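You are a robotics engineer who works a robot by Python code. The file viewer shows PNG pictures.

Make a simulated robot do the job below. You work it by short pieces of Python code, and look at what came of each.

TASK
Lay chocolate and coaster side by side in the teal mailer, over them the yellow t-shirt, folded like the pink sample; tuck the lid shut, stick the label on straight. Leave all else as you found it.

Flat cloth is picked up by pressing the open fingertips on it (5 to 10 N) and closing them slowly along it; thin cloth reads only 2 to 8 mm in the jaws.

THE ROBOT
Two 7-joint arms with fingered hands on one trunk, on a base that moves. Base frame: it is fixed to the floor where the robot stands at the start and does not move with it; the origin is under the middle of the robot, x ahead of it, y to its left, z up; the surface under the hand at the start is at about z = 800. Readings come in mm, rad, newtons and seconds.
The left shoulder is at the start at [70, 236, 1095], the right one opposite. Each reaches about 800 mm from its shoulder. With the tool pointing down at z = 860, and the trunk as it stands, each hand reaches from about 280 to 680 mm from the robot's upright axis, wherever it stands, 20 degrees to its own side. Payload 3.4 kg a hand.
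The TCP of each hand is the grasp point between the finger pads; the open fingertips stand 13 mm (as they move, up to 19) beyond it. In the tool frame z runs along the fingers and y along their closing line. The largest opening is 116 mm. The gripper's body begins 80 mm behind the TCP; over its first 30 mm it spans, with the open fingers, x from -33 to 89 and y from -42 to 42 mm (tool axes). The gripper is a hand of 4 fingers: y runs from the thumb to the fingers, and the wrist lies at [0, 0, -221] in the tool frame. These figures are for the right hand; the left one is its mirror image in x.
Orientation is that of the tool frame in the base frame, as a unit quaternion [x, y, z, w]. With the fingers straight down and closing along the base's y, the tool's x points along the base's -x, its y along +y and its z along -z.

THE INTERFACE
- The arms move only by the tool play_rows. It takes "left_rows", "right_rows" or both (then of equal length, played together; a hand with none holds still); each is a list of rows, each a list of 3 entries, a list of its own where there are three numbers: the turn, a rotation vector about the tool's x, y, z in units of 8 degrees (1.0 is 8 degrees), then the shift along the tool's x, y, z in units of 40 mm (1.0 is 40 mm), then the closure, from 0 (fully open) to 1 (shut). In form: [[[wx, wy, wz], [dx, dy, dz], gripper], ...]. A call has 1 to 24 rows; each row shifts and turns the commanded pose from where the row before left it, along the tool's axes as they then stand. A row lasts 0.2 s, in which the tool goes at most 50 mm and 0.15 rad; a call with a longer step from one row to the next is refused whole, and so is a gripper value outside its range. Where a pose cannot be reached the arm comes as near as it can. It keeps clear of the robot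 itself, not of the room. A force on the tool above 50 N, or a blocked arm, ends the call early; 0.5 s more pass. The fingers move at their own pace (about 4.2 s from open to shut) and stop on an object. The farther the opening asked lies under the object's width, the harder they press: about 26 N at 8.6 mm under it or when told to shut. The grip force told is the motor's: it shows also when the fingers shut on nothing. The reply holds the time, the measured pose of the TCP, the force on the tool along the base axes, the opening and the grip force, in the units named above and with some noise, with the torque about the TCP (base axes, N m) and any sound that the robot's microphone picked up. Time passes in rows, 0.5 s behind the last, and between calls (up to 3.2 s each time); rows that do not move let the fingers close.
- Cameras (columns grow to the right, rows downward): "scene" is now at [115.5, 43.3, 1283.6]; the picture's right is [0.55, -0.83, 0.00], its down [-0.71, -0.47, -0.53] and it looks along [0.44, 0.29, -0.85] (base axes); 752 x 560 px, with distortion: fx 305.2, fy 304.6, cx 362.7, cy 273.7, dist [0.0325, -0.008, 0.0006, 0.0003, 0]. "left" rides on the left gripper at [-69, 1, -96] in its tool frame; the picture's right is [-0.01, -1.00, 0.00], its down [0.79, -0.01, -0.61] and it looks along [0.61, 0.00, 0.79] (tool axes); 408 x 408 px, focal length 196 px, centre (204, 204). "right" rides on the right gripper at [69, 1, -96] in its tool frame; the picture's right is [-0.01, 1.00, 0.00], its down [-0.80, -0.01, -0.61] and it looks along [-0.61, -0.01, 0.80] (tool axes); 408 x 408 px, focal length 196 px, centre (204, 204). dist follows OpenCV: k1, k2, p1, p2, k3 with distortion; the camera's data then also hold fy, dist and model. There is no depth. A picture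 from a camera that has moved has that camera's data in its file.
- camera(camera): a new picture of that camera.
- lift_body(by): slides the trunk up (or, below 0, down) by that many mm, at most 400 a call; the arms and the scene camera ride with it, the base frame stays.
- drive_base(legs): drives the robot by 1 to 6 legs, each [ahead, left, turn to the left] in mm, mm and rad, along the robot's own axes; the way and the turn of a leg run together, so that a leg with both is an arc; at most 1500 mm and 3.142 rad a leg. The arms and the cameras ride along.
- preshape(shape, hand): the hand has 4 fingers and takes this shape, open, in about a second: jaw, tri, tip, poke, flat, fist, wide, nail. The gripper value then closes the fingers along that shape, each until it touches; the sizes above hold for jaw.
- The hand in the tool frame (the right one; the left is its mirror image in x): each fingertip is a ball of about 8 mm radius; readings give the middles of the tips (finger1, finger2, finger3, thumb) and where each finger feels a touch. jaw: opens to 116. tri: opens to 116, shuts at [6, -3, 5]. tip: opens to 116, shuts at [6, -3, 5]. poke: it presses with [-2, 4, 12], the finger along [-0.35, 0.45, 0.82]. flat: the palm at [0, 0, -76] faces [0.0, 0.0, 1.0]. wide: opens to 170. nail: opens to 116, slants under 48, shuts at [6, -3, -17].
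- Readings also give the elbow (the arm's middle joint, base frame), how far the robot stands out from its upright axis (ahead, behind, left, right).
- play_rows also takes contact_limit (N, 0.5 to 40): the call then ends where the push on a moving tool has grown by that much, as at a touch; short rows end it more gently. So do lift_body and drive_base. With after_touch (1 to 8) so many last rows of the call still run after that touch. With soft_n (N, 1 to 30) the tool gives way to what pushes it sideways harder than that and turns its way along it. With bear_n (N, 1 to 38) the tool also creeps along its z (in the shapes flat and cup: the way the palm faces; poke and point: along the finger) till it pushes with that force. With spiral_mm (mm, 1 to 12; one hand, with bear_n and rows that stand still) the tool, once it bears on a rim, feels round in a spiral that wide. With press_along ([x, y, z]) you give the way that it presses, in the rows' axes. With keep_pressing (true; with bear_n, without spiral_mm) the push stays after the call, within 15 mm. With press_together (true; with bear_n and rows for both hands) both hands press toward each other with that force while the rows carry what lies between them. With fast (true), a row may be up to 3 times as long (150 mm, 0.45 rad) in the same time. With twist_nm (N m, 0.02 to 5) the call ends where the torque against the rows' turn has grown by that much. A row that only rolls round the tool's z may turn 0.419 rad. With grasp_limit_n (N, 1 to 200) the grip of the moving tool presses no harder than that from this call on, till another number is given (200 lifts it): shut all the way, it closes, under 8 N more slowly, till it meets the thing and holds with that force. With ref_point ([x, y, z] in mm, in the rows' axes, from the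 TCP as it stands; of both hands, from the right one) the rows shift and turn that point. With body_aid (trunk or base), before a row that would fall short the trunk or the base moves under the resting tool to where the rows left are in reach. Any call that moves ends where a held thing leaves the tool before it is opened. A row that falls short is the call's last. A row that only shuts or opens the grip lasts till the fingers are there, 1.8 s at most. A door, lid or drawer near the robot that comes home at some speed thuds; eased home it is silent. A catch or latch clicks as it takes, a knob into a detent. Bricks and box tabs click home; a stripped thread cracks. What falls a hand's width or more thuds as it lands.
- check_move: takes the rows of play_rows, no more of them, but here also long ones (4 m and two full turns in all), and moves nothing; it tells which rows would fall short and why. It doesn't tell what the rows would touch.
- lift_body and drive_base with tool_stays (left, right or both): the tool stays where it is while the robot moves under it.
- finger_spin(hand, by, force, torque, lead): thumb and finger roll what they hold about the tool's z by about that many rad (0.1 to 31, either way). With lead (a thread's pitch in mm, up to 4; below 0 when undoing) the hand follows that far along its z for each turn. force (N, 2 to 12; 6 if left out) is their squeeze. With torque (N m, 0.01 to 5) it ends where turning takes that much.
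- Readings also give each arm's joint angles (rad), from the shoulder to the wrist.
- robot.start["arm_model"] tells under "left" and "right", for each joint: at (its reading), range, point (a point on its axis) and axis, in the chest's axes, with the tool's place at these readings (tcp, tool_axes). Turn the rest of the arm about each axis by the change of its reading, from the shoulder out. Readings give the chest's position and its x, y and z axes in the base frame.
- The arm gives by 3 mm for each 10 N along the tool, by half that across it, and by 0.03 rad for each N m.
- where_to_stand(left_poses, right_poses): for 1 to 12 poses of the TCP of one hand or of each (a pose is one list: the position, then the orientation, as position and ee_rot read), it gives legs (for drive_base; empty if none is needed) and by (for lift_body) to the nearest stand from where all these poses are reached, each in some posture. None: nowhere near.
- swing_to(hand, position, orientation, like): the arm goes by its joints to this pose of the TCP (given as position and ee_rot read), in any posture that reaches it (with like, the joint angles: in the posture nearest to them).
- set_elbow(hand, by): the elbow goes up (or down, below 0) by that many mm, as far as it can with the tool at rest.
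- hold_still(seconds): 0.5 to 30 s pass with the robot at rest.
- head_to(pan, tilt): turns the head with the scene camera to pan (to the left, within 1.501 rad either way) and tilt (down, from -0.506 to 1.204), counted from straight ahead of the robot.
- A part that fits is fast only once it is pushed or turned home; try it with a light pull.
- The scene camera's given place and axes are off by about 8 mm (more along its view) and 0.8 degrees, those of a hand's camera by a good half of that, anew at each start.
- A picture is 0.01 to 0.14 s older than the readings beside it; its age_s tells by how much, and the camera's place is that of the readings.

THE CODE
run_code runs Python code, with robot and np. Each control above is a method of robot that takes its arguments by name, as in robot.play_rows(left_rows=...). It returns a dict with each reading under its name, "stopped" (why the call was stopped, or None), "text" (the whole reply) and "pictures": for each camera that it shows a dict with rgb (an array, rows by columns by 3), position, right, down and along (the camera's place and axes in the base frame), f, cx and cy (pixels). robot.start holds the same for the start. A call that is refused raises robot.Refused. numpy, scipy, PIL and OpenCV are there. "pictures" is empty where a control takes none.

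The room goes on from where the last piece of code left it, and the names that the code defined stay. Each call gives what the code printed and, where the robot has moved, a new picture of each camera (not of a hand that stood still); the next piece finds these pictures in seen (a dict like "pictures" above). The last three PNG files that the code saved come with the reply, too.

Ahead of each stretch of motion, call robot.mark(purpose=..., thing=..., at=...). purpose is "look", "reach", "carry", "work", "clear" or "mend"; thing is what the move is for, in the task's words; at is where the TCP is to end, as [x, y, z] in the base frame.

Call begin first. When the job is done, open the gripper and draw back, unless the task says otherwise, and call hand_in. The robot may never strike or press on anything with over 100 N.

Request:
begin()

```text
The code runs in /workdir/runs/start0.
t: 0.0
left_position: [329.2, 320.8, 992.5]
left_ee_rot: [0.001, 1.0, 0.0, -0.002]
left_contact_force: [0.0, 0.0, 0.0]
left_moment: [0.0, 0.0, 0.0]
left_grip_width: 115.9
left_finger_force: 0.0
left_shape: jaw
left_fingertips: [[-18.6, 65.6, 5.0], [19.3, 65.9, 5.1], [19.4, -65.9, 4.5], [-18.6, -66.0, 5.3]]
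left_joint angles: [0.038, 1.726, 0.353, 2.276, -1.194, 1.761, -0.808]
left_elbow: [95.0, 505.0, 1148.0]
right_position: [512.7, 60.2, 991.0]
right_ee_rot: [0.0, 1.0, 0.0, 0.0]
right_contact_force: [0.0, 0.0, 0.0]
right_moment: [0.0, 0.0, 0.0]
right_grip_width: 115.9
right_finger_force: 0.1
right_shape: jaw
right_fingertips: [[18.7, 66.3, 5.2], [-19.4, 66.0, 4.9], [-19.2, -66.1, 5.1], [19.3, -66.3, 5.1]]
right_joint angles: [1.929, -0.096, -1.742, 0.922, -1.166, 1.627, 2.569]
right_elbow: [324.0, -182.0, 1185.0]
trunk travel left (down, up): [-602.0, 338.0]
robot x, y, heading: [4.3, 0.2, 0.001]
stands out: [560.0, 260.0, 580.0, 290.0]
chest position: [2.7, 1.8, 1095.1]
chest axes: [[1.0, 0.0, -0.0024], [0.0, 1.0, -0.0017], [0.0024, 0.0017, 1.0]]
head pan, tilt: [0.583, 1.009]
at 0 s; pictures: scene, right, left
```

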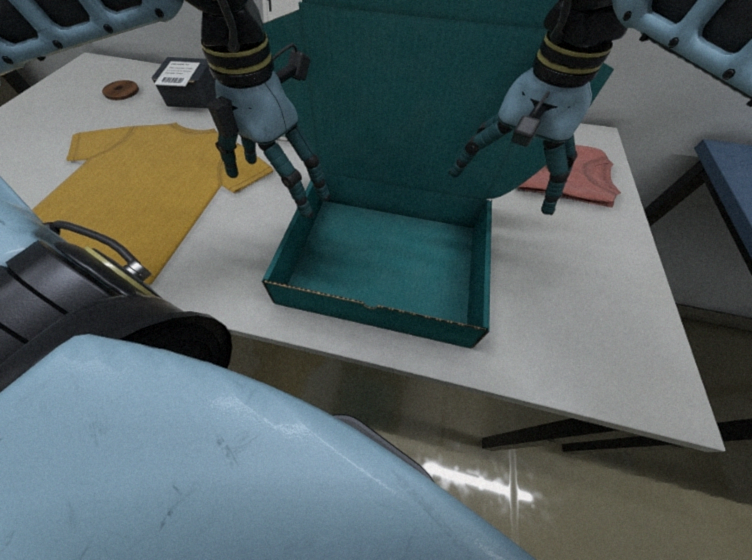

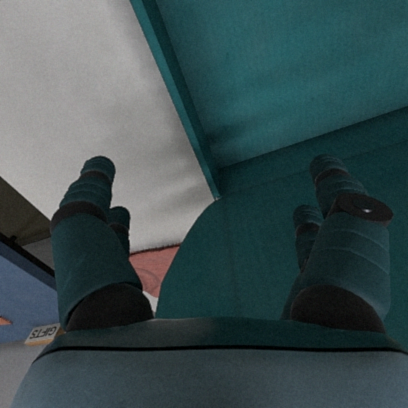

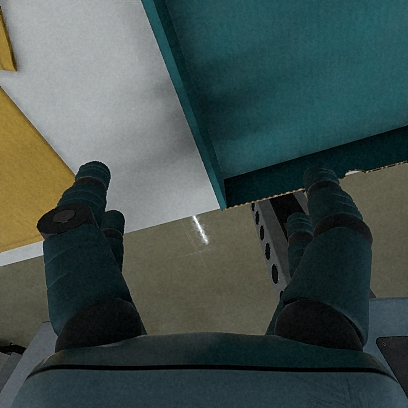

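```python
import numpy as np, cv2, json, os
from PIL import Image
print(robot.start.keys())
for k,v in robot.start.items():
    if k not in ('pictures','text'): print(k, v)
for k,p in robot.start['pictures'].items():
    print(k, {a:(b if a!='rgb' else b.shape) for a,b in p.items()})
print(os.getcwd(), os.listdir('.'))
p=robot.start['pictures']['scene']
Image.fromarray(p['rgb']).resize((1504,1120),Image.LANCZOS).save('s0.png')
```

```text
dict_keys(['stopped', 'text', 't', 'left_position', 'left_ee_rot', 'left_contact_force', 'left_moment', 'left_grip_width', 'left_finger_force', 'left_shape', 'left_fingertips', 'left_joint angles', 'left_elbow', 'right_position', 'right_ee_rot', 'right_contact_force', 'right_moment', 'right_grip_width', 'right_finger_force', 'right_shape', 'right_fingertips', 'right_joint angles', 'right_elbow', 'trunk travel left (down, up)', 'robot x, y, heading', 'stands out', 'chest position', 'chest axes', 'head pan, tilt', 'pictures', 'arm_model'])
stopped None
t 0.0
left_position [329.2, 320.8, 992.5]
left_ee_rot [0.001, 1.0, 0.0, -0.002]
left_contact_force [0.0, 0.0, 0.0]
left_moment [0.0, 0.0, 0.0]
left_grip_width 115.9
left_finger_force 0.0
left_shape jaw
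left_fingertips [[-18.6, 65.6, 5.0], [19.3, 65.9, 5.1], [19.4, -65.9, 4.5], [-18.6, -66.0, 5.3]]
left_joint angles [0.038, 1.726, 0.353, 2.276, -1.194, 1.761, -0.808]
left_elbow [95.0, 505.0, 1148.0]
right_position [512.7, 60.2, 991.0]
right_ee_rot [0.0, 1.0, 0.0, 0.0]
right_contact_force [0.0, 0.0, 0.0]
right_moment [0.0, 0.0, 0.0]
right_grip_width 115.9
right_finger_force 0.1
right_shape jaw
right_fingertips [[18.7, 66.3, 5.2], [-19.4, 66.0, 4.9], [-19.2, -66.1, 5.1], [19.3, -66.3, 5.1]]
right_joint angles [1.929, -0.096, -1.742, 0.922, -1.166, 1.627, 2.569]
right_elbow [324.0, -182.0, 1185.0]
trunk travel left (down, up) [-602.0, 338.0]
robot x, y, heading [4.3, 0.2, 0.001]
stands out [560.0, 260.0, 580.0, 290.0]
chest position [2.7, 1.8, 1095.1]
chest axes [[1.0, 0.0, -0.0024], [0.0, 1.0, -0.0017], [0.0024, 0.0017, 1.0]]
head pan, tilt [0.583, 1.009]
arm_model {'left': {'at': [0.03787, 1.72683, 0.35273, 2.27521, -1.19398, 1.76034, -0.80791], 'range': [[-1.15192, 2.96706], [-0.40143, 2.56563], [-2.56563, 2.56563], [0.03491, 2.51327], [-2.86234, 2.86234], [-2.00713, 2.00713], [-3.00197, 3.00197]], 'point': [[67.3, 167.4, 0.5], [67.3, 234.3, 0.6], [66.8, 315.3, 13.5], [92.1, 502.8, 54.4], [177.9, 457.3, 83.0], [324.0, 316.7, 121.6], [324.1, 316.9, 66.6]], 'axis': [[0.0, -1.0, -0.0017], [0.9992, -0.0001, 0.0402], [0.0063, -0.9876, -0.157], [0.3825, 0.1474, -0.9121], [-0.708, 0.681, -0.1869], [0.6927, 0.7212, 0.0037], [-0.0014, -0.0037, 1.0]], 'slides': [False, False, False, False, False, False, False], 'tcp': [324.4, 317.5, -99.8], 'tool_axes': [[-1.0, 0.0023, -0.0014], [0.0023, 1.0, 0.0037], [0.0014, 0.0037, -1.0]]}, 'right': {'at': [1.92876, -0.09652, -1.74114, 0.92153, -1.1664, 1.62665, 2.57], 'range': [[-1.15192, 2.96706], [-0.40143, 2.56563], [-2.56563, 2.56563], [0.03491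, 2.51327], [-2.86234, 2.86234], [-2.00713, 2.00713], [-3.00197, 3.00197]], 'point': [[67.4, -171.0, 0.0], [67.4, -237.9, -0.1], [143.8, -230.0, 28.7], [321.3, -183.6, 90.4], [395.5, -116.9, 107.6], [506.9, 56.4, 120.1], [507.2, 56.5, 65.1]], 'axis': [[0.0, -1.0, -0.0017], [0.3526, 0.0015, -0.9358], [0.9314, 0.0958, 0.3512], [-0.3628, 0.1673, 0.9167], [0.54, 0.8395, 0.0606], [-0.8409, 0.5411, -0.0024], [0.0045, 0.0027, -1.0]], 'slides': [False, False, False, False, False, False, False], 'tcp': [507.9, 57.0, -101.3], 'tool_axes': [[-1.0, 0.0001, -0.0045], [0.0001, 1.0, 0.0027], [0.0045, 0.0027, -1.0]]}}
scene {'position': array([ 115.5,   43.3, 1283.6]), 'right': array([ 0.5506, -0.8348,  0.    ]), 'down': array([-0.7074, -0.4666, -0.531 ]), 'along': array([ 0.4433,  0.2923, -0.8474]), 'f': 305.2, 'cx': 362.7, 'cy': 273.7, 'fy': 304.6, 'dist': array([ 0.0325, -0.008 ,  0.0006,  0.0003,  0.    ]), 'model': 'radial', 'age_s': 0.02, 'rgb': (560, 752, 3)}
right {'position': array([ 443.9,   61.1, 1087.8]), 'right': array([ 0.0102,  1.    , -0.0012]), 'down': array([ 0.795 , -0.0074,  0.6065]), 'along': array([ 0.6065, -0.0071, -0.7951]), 'f': 195.5, 'cx': 204.0, 'cy': 204.0, 'age_s': 0.02, 'rgb': (408, 408, 3)}
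left {'position': array([ 398.8,  321.8, 1088. ]), 'right': array([ 5.6e-03, -1.0e+00, -1.0e-04]), 'down': array([-0.7927, -0.0045,  0.6096]), 'along': array([-0.6097, -0.0033, -0.7927]), 'f': 195.5, 'cx': 204.0, 'cy': 204.0, 'age_s': 0.025, 'rgb': (408, 408, 3)}
/workdir/runs/start0 ['now.json', '.link', '.new', '.mark', '.shown', 'printed.txt', 'pics']
at 0 s; pictures: s0.png
```

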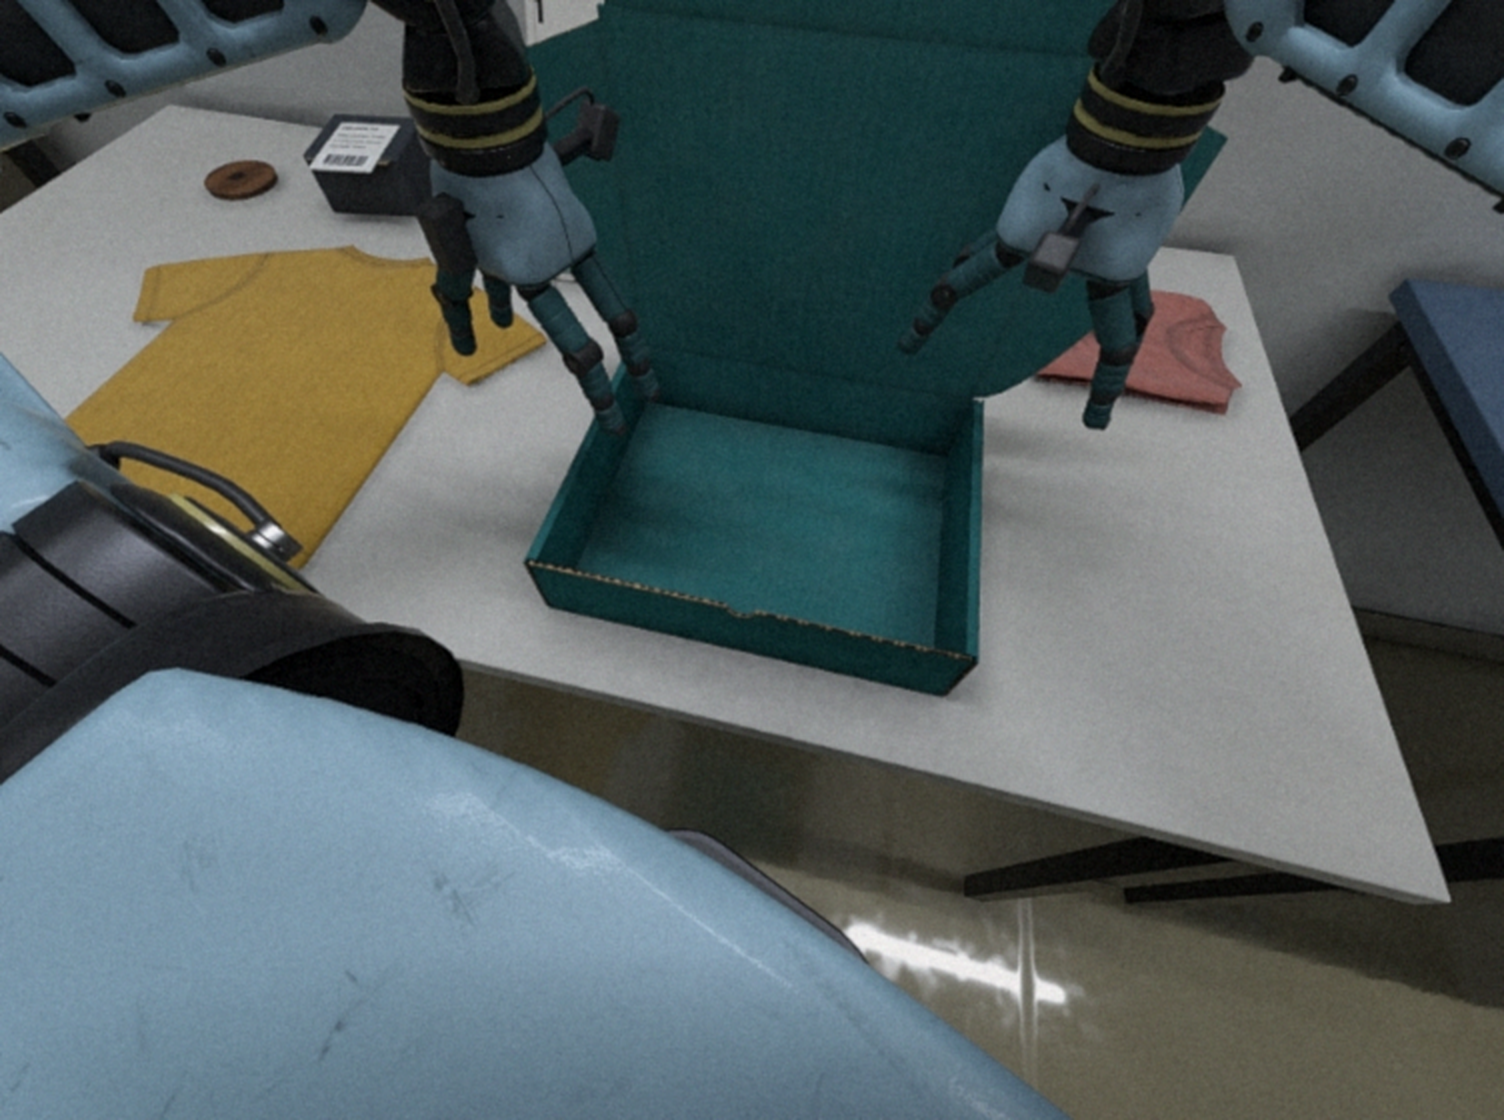

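```python
helpers = r'''
import numpy as np, cv2
from PIL import Image
from scipy.spatial.transform import Rotation as Rot, Slerp
np.set_printoptions(precision=2, suppress=True, linewidth=150)
def K_of(p):
    return np.array([[p['f'],0,p['cx']],[0,p.get('fy',p['f']),p['cy']],[0,0,1.]]), np.array(p.get('dist',np.zeros(5)),float)
def Rc(p):
    M=np.array([p['right'],p['down'],p['along']],float).T
    u,s,vt=np.linalg.svd(M); return u@vt
def ray(p,u,v):
    K,d=K_of(p)
    xy=cv2.undistortPoints(np.array([[[u,v]]],float),K,d)[0,0]
    r=Rc(p)@np.array([xy[0],xy[1],1.]); return r/np.linalg.norm(r)
def hit(p,u,v,z=800.):
    r=ray(p,u,v); o=np.array(p['position'],float); return o+r*(z-o[2])/r[2]
def proj(p,P):
    P=np.atleast_2d(np.array(P,float)); K,d=K_of(p)
    c=(P-p['position'])@Rc(p)
    x=c[:,0]/c[:,2]; y=c[:,1]/c[:,2]; r2=x*x+y*y
    k=1+d[0]*r2+d[1]*r2*r2
    xd=x*k+2*d[2]*x*y+d[3]*(r2+2*x*x); yd=y*k+d[2]*(r2+2*y*y)+2*d[3]*x*y
    uv=np.stack([K[0,0]*xd+K[0,2],K[1,1]*yd+K[1,2]],1)
    uv[(c[:,2]<=1)|(r2>4)]=-1e4
    return uv
def tri(obs):
    A=np.zeros((3,3));b=np.zeros(3)
    for p,u,v in obs:
        r=ray(p,u,v);M=np.eye(3)-np.outer(r,r);A+=M;b+=M@p['position']
    X=np.linalg.solve(A,b)
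    return X,[float(np.linalg.norm(np.cross(X-p['position'],ray(p,u,v)))) for p,u,v in obs]
def crop(p,box,s=4,name='c.png',gamma=1.0,grid=True,pts=None):
    im=p['rgb'] if isinstance(p,dict) else p
    x0,y0,x1,y1=box
    c=cv2.resize(im[y0:y1,x0:x1],None,fx=s,fy=s,interpolation=cv2.INTER_CUBIC)
    if gamma!=1: c=(255*(c/255.)**gamma).astype(np.uint8)
    c=np.ascontiguousarray(c)
    if grid:
        st=10 if s>=6 else (20 if s>=3 else 50)
        for x in range((x0//st+1)*st,x1,st):
            X=int((x-x0+.5)*s); cv2.line(c,(X,0),(X,8),(255,255,0),1); cv2.putText(c,str(x),(X-12,20),0,0.4,(255,255,0),1)
        for y in range((y0//st+1)*st,y1,st):
            Y=int((y-y0+.5)*s); cv2.line(c,(0,Y),(8,Y),(255,255,0),1); cv2.putText(c,str(y),(10,Y+4),0,0.4,(255,255,0),1)
    if pts is not None:
        for u,v in pts:
            if abs(u)<5000: cv2.drawMarker(c,(int((u-x0+.5)*s),int((v-y0+.5)*s)),(255,0,0),cv2.MARKER_CROSS,10,1)
    Image.fromarray(c).save(name); return c
'''
open('/workdir/h.py','w').write(helpers); exec(helpers)
S0=robot.start['pictures']
p=S0['scene']
for n,(u,v) in dict(tabFR=(724,450),tabF=(232,330),tabBR=(617,128),tabBL=(85,53),boxFL=(275,303),boxFR=(473,347),coaster=(120,91),pink=(590,175),hemR=(150,284)).items():
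    print(n,hit(p,u,v))
def topview(p,xr,yr,z=800,s=1.0,name='t.png'):
    xs=np.arange(xr[1],xr[0],-1/s); ys=np.arange(yr[1],yr[0],-1/s)
    X,Y=np.meshgrid(xs,ys,indexing='ij')
    uv=proj(p,np.stack([X.ravel(),Y.ravel(),np.full(X.size,z)],1)).astype(np.float32)
    im=cv2.remap(p['rgb'],uv[:,0].reshape(X.shape),uv[:,1].reshape(X.shape),cv2.INTER_CUBIC)
    for x in range(int(np.ceil(xr[0]/100))*100,xr[1],100):
        r=int((xr[1]-x)*s); cv2.line(im,(0,r),(im.shape[1],r),(255,255,0),1); cv2.putText(im,str(x),(2,r-2),0,0.45,(255,0,0),1)
    for y in range(int(np.ceil(yr[0]/100))*100,yr[1],100):
        c=int((yr[1]-y)*s); cv2.line(im,(c,0),(c,im.shape[0]),(255,255,0),1); cv2.putText(im,str(y),(c+2,12),0,0.45,(255,0,0),1)
    Image.fromarray(im).save(name)
topview(p,(-200,1100),(-400,1500),s=0.75)
```

```text
tabFR [ 402.14 -347.55  800.  ]
tabF [156.03 330.91 800.  ]
tabBR [1103.57  -93.43  800.  ]
tabBL [ 581.07 1436.96  800.  ]
boxFL [232.69 305.38 800.  ]
boxFR [349.73 -15.75 800.  ]
coaster [ 503.96 1140.93  800.  ]
pink [879.83 -77.78 800.  ]
hemR [138.47 519.18 800.  ]
at 0 s; pictures: t.png
```

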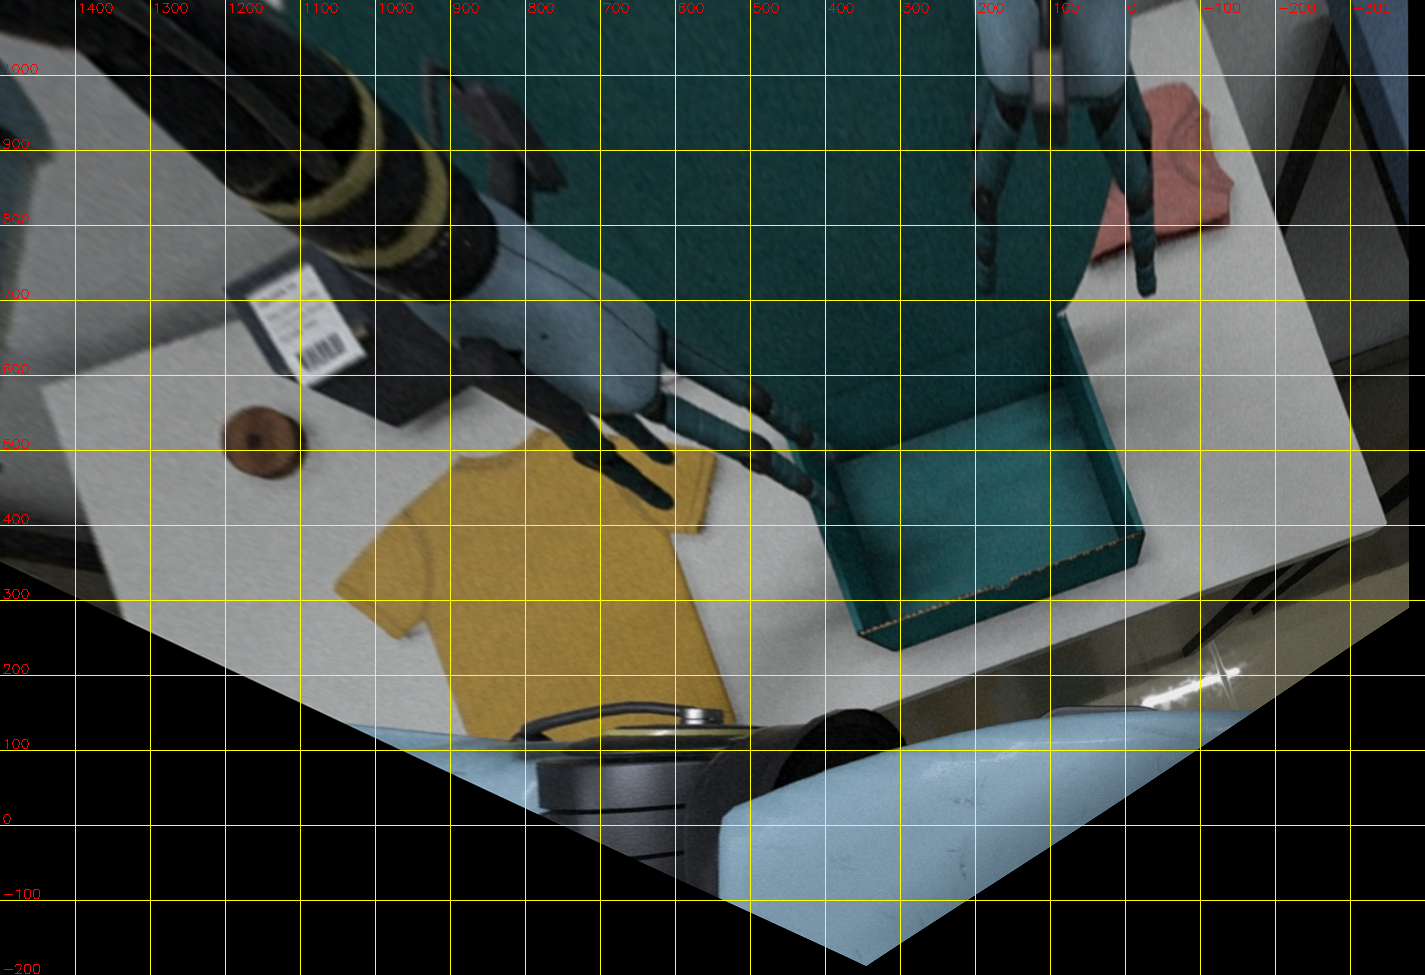

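```python
crop(S0['scene'],(60,20,330,200),5,'a.png',0.8)
crop(S0['scene'],(480,110,660,240),7,'b.png',0.8)
crop(S0['right'],(0,0,408,408),3,'c.png',0.7)
```

```text
at 0 s; pictures: a.png, b.png, c.png
```

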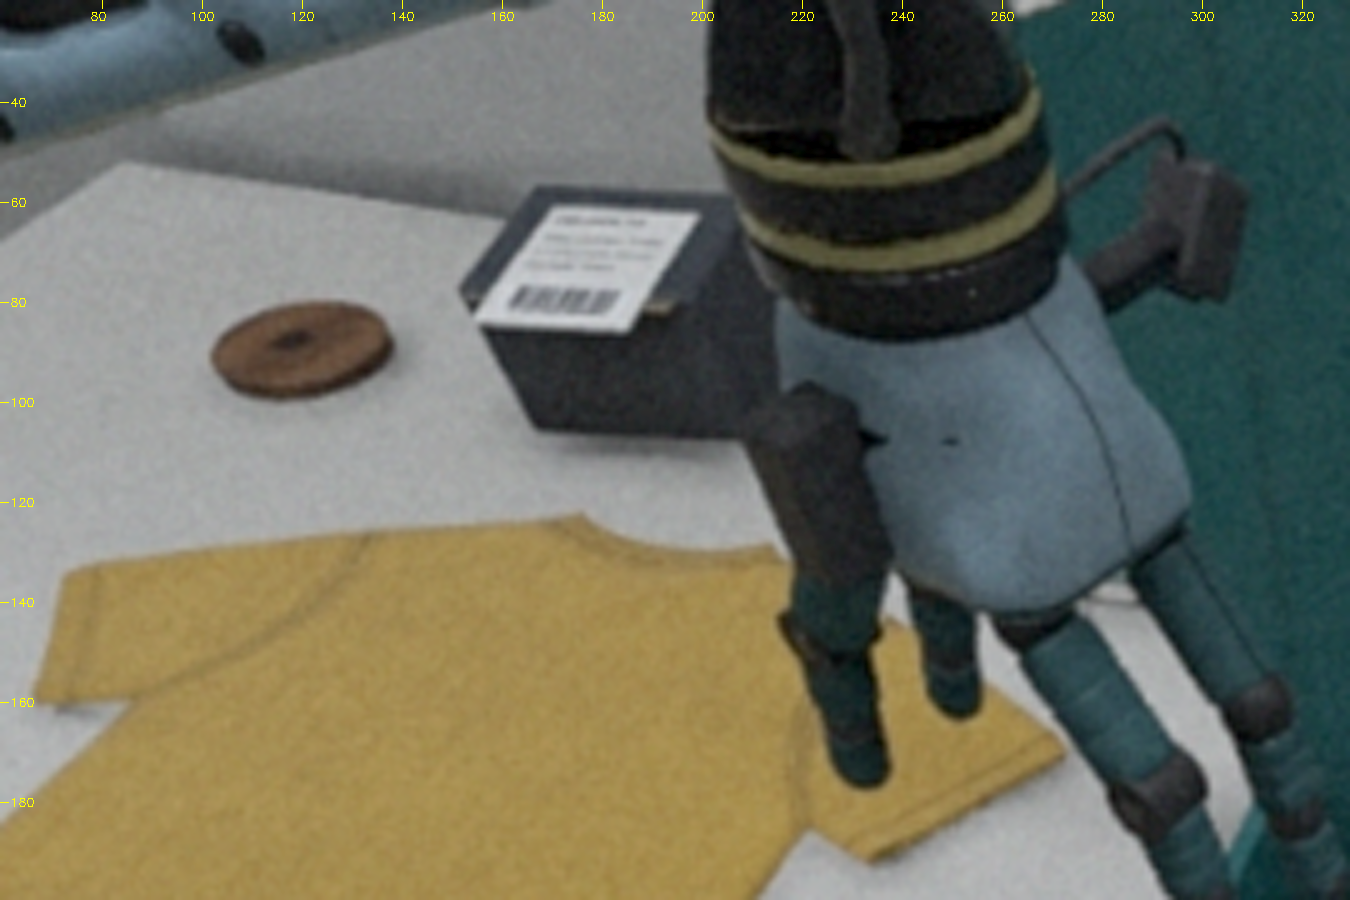

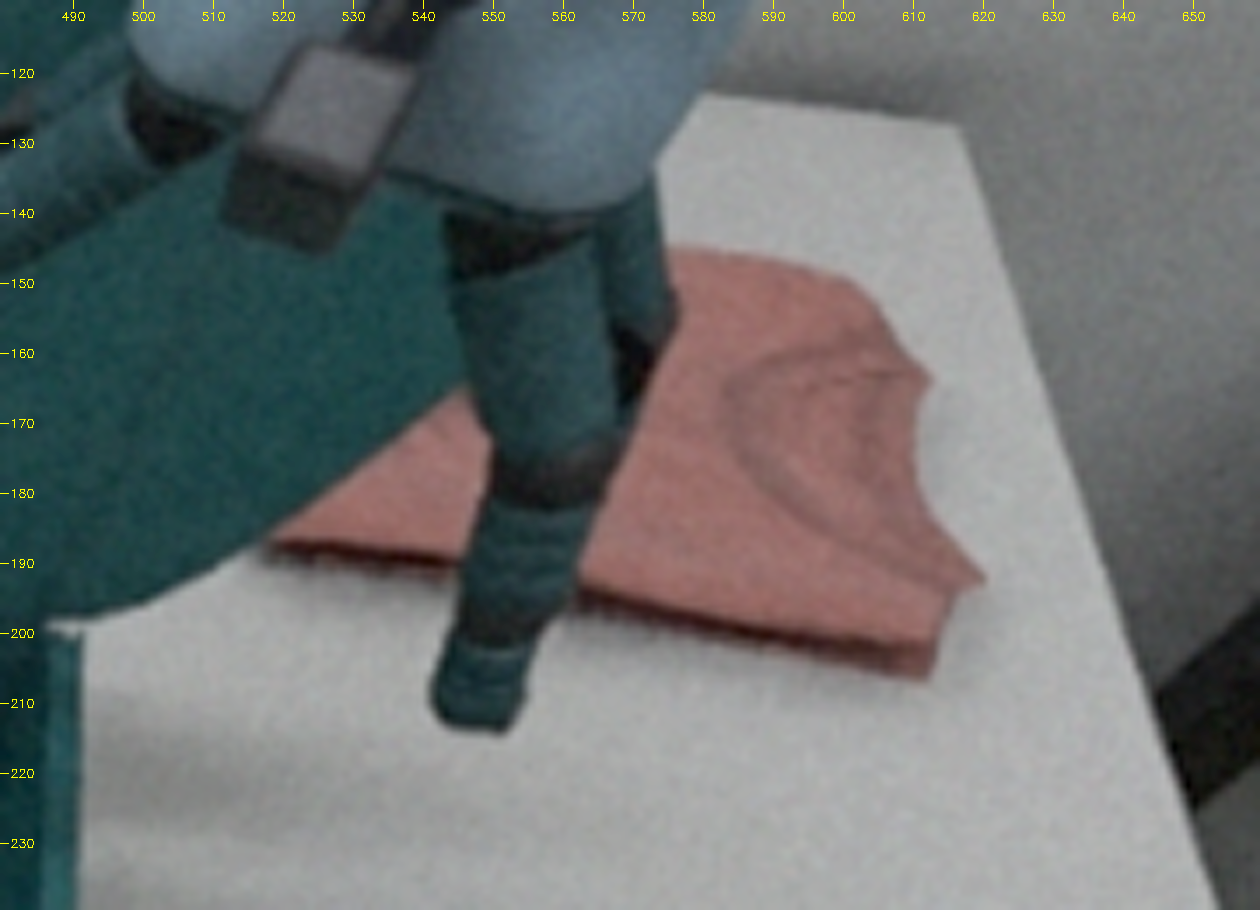

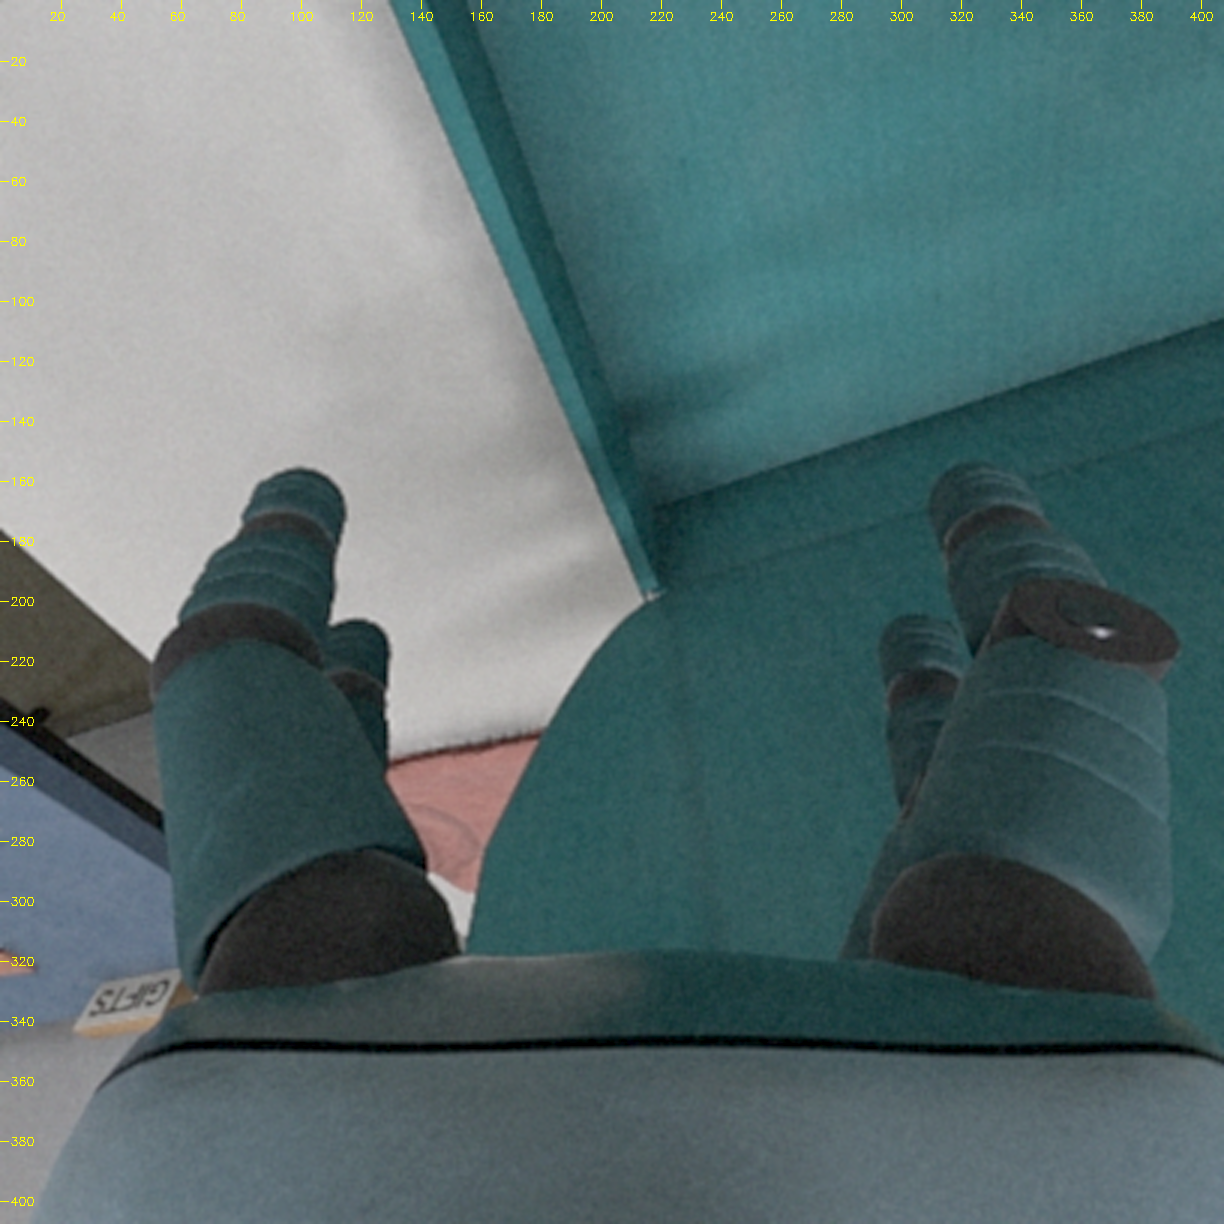

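```python
robot.mark(purpose="look", thing="chocolate", at=[513,60,991])
r=robot.head_to(pan=-0.45, tilt=0.55)
print(r['text'])
S1=robot.camera(camera='scene')['pictures']['scene']
crop(S1,(0,0,752,560),2,'a.png',0.8)
```

```text
t: 1.7
left_position: [328.7, 320.6, 992.8]
left_ee_rot: [0.001, 1.0, 0.0, -0.003]
left_contact_force: [0.3, 0.0, -0.5]
left_moment: [0.0, 0.06, 0.0]
left_grip_width: 115.9
left_finger_force: 0.1
left_shape: jaw
left_fingertips: [[-18.6, 65.6, 5.0], [19.3, 65.9, 5.1], [19.4, -65.9, 4.5], [-18.6, -66.0, 5.3]]
left_joint angles: [0.04, 1.726, 0.353, 2.276, -1.192, 1.763, -0.806]
left_elbow: [95.0, 505.0, 1148.0]
right_position: [513.0, 60.4, 990.9]
right_ee_rot: [0.0, 1.0, -0.001, -0.001]
right_contact_force: [-0.1, -0.1, 0.1]
right_moment: [0.0, 0.0, -0.02]
right_grip_width: 115.9
right_finger_force: 0.1
right_shape: jaw
right_fingertips: [[18.7, 66.3, 5.2], [-19.4, 66.0, 4.9], [-19.2, -66.1, 5.1], [19.3, -66.3, 5.1]]
right_joint angles: [1.929, -0.099, -1.742, 0.916, -1.166, 1.628, 2.567]
right_elbow: [324.0, -181.0, 1185.0]
trunk travel left (down, up): [-602.0, 338.0]
robot x, y, heading: [4.3, 0.2, 0.001]
stands out: [560.0, 260.0, 580.0, 290.0]
chest position: [2.7, 1.8, 1095.1]
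chest axes: [[1.0, 0.0, -0.0024], [0.0, 1.0, -0.0016], [0.0024, 0.0016, 1.0]]
head pan, tilt: [-0.45, 0.55]
at 2 s; pictures: scene, a.png
```

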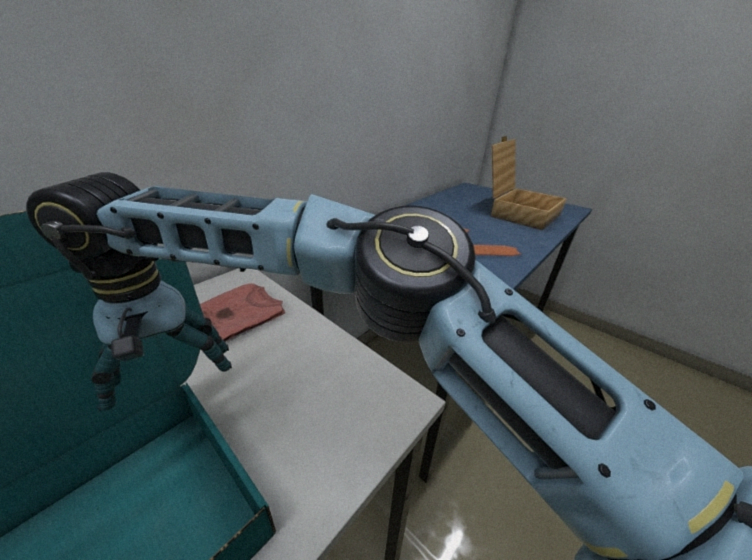

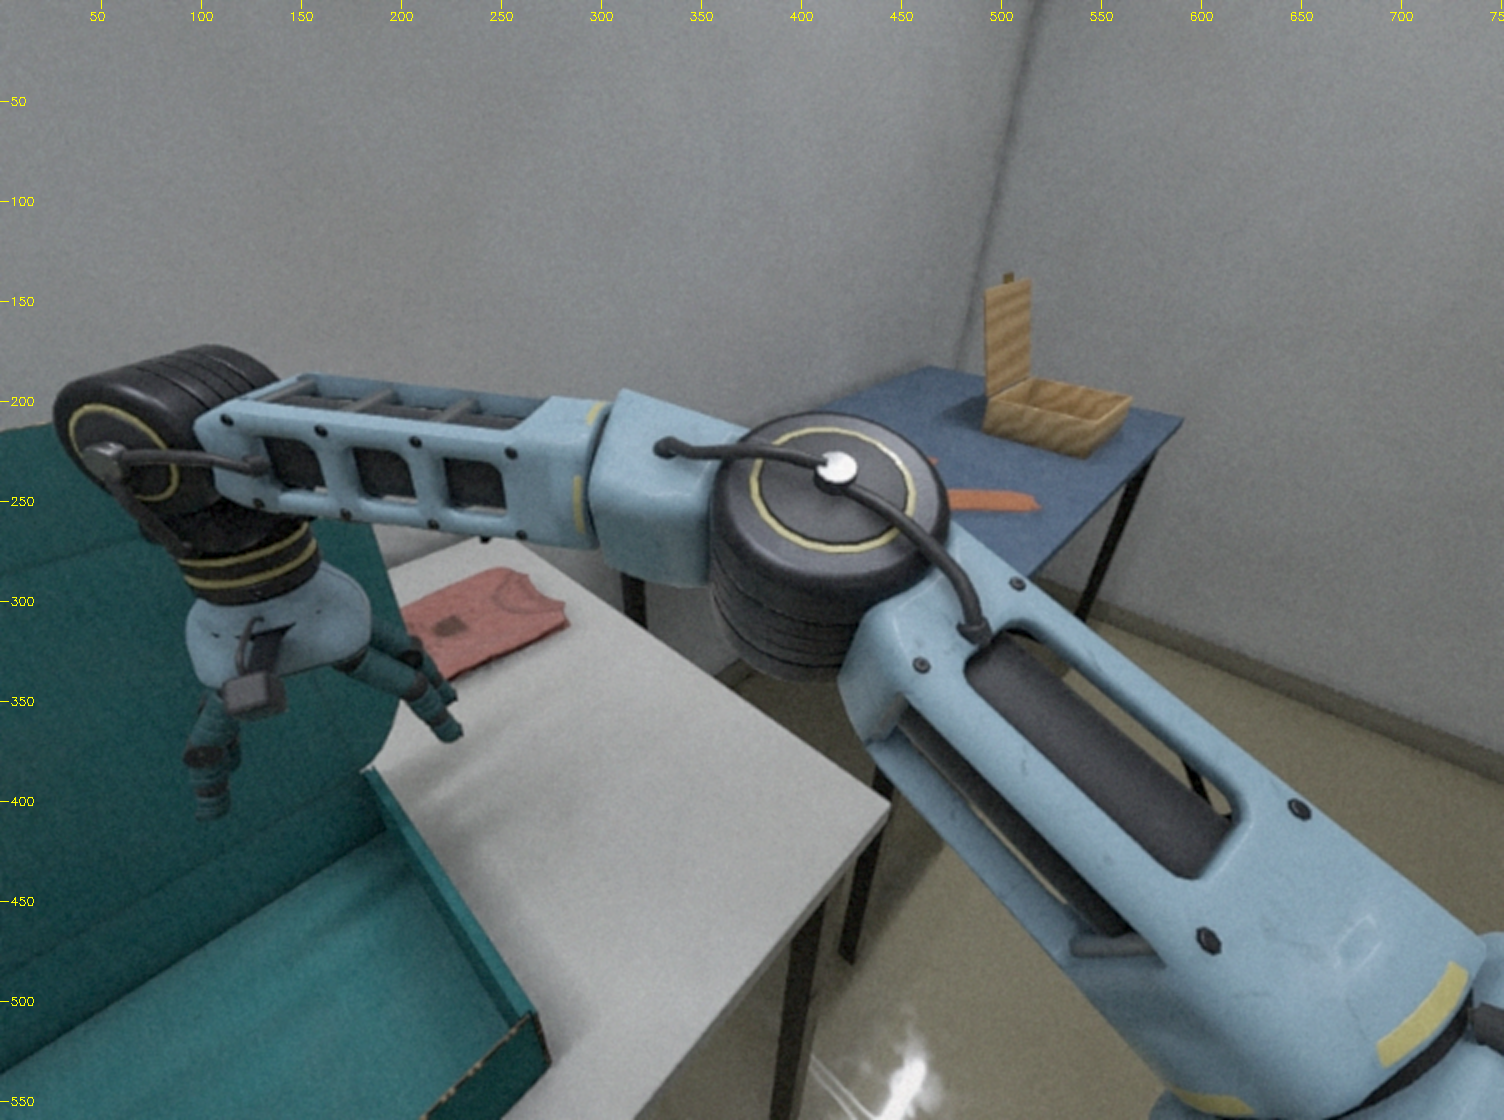

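```python
crop(S1,(400,120,610,300),6,'b.png',0.8)
robot.mark(purpose="look", thing="coaster and yellow t-shirt", at=[329,321,993])
r=robot.head_to(pan=1.25, tilt=0.6)
S2=robot.camera(camera='scene')['pictures']['scene']
crop(S2,(0,0,752,560),2,'a.png',0.8)
```

```text
at 4 s; pictures: scene, b.png, a.png
```

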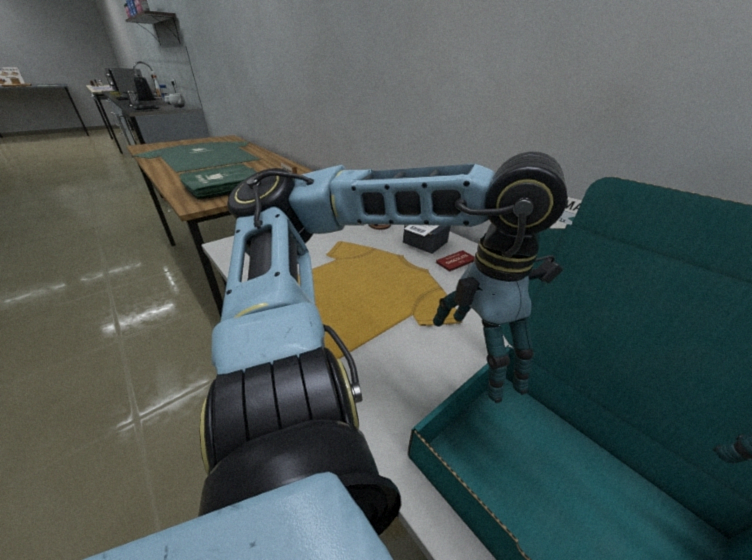

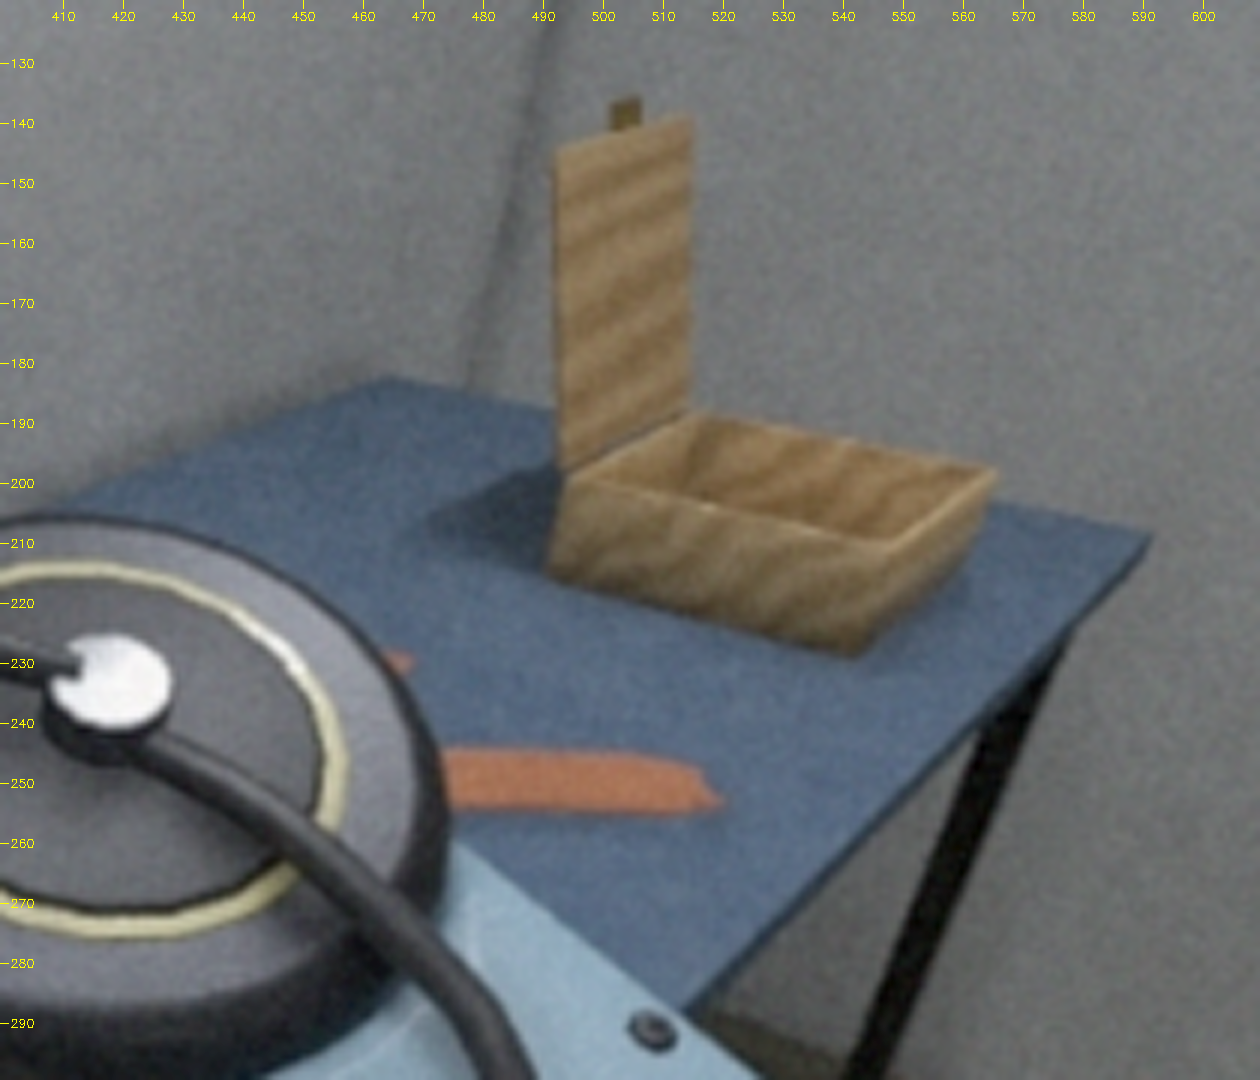

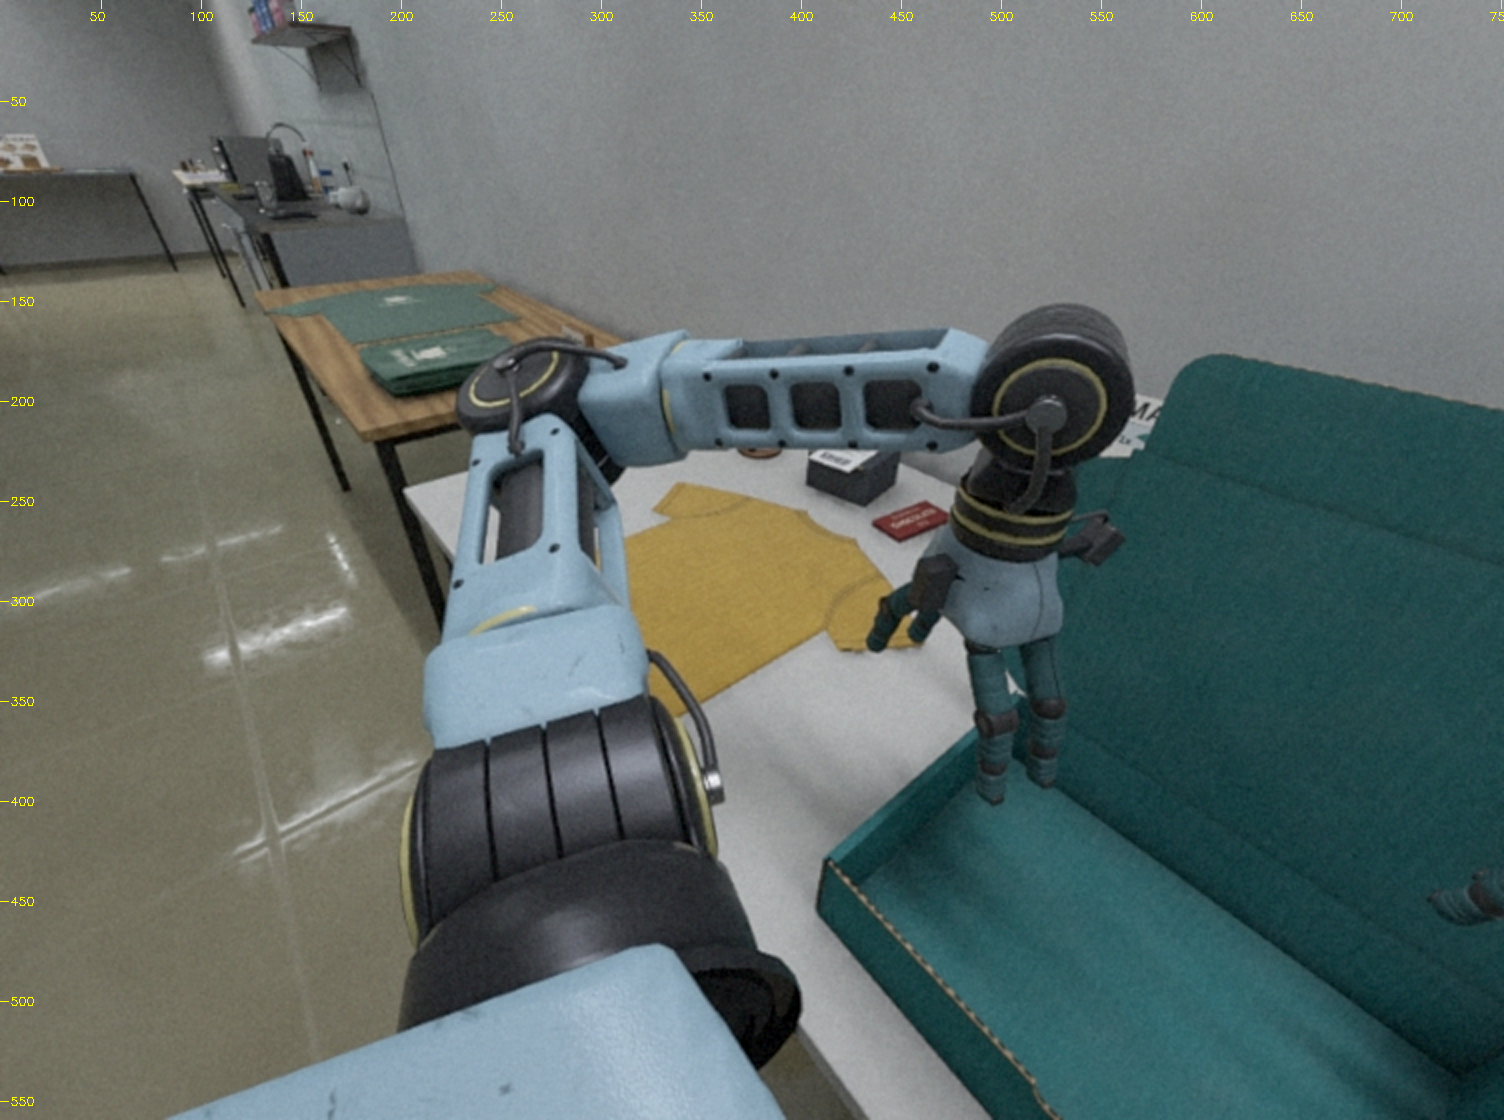

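```python
crop(S0['scene'],(240,160,520,360),5,'a.png',0.6)
crop(S2,(380,150,752,400),4,'b.png',0.6)
crop(S0['left'],(0,0,408,408),3,'c.png',0.6)
```

```text
at 4 s; pictures: a.png, b.png, c.png
```

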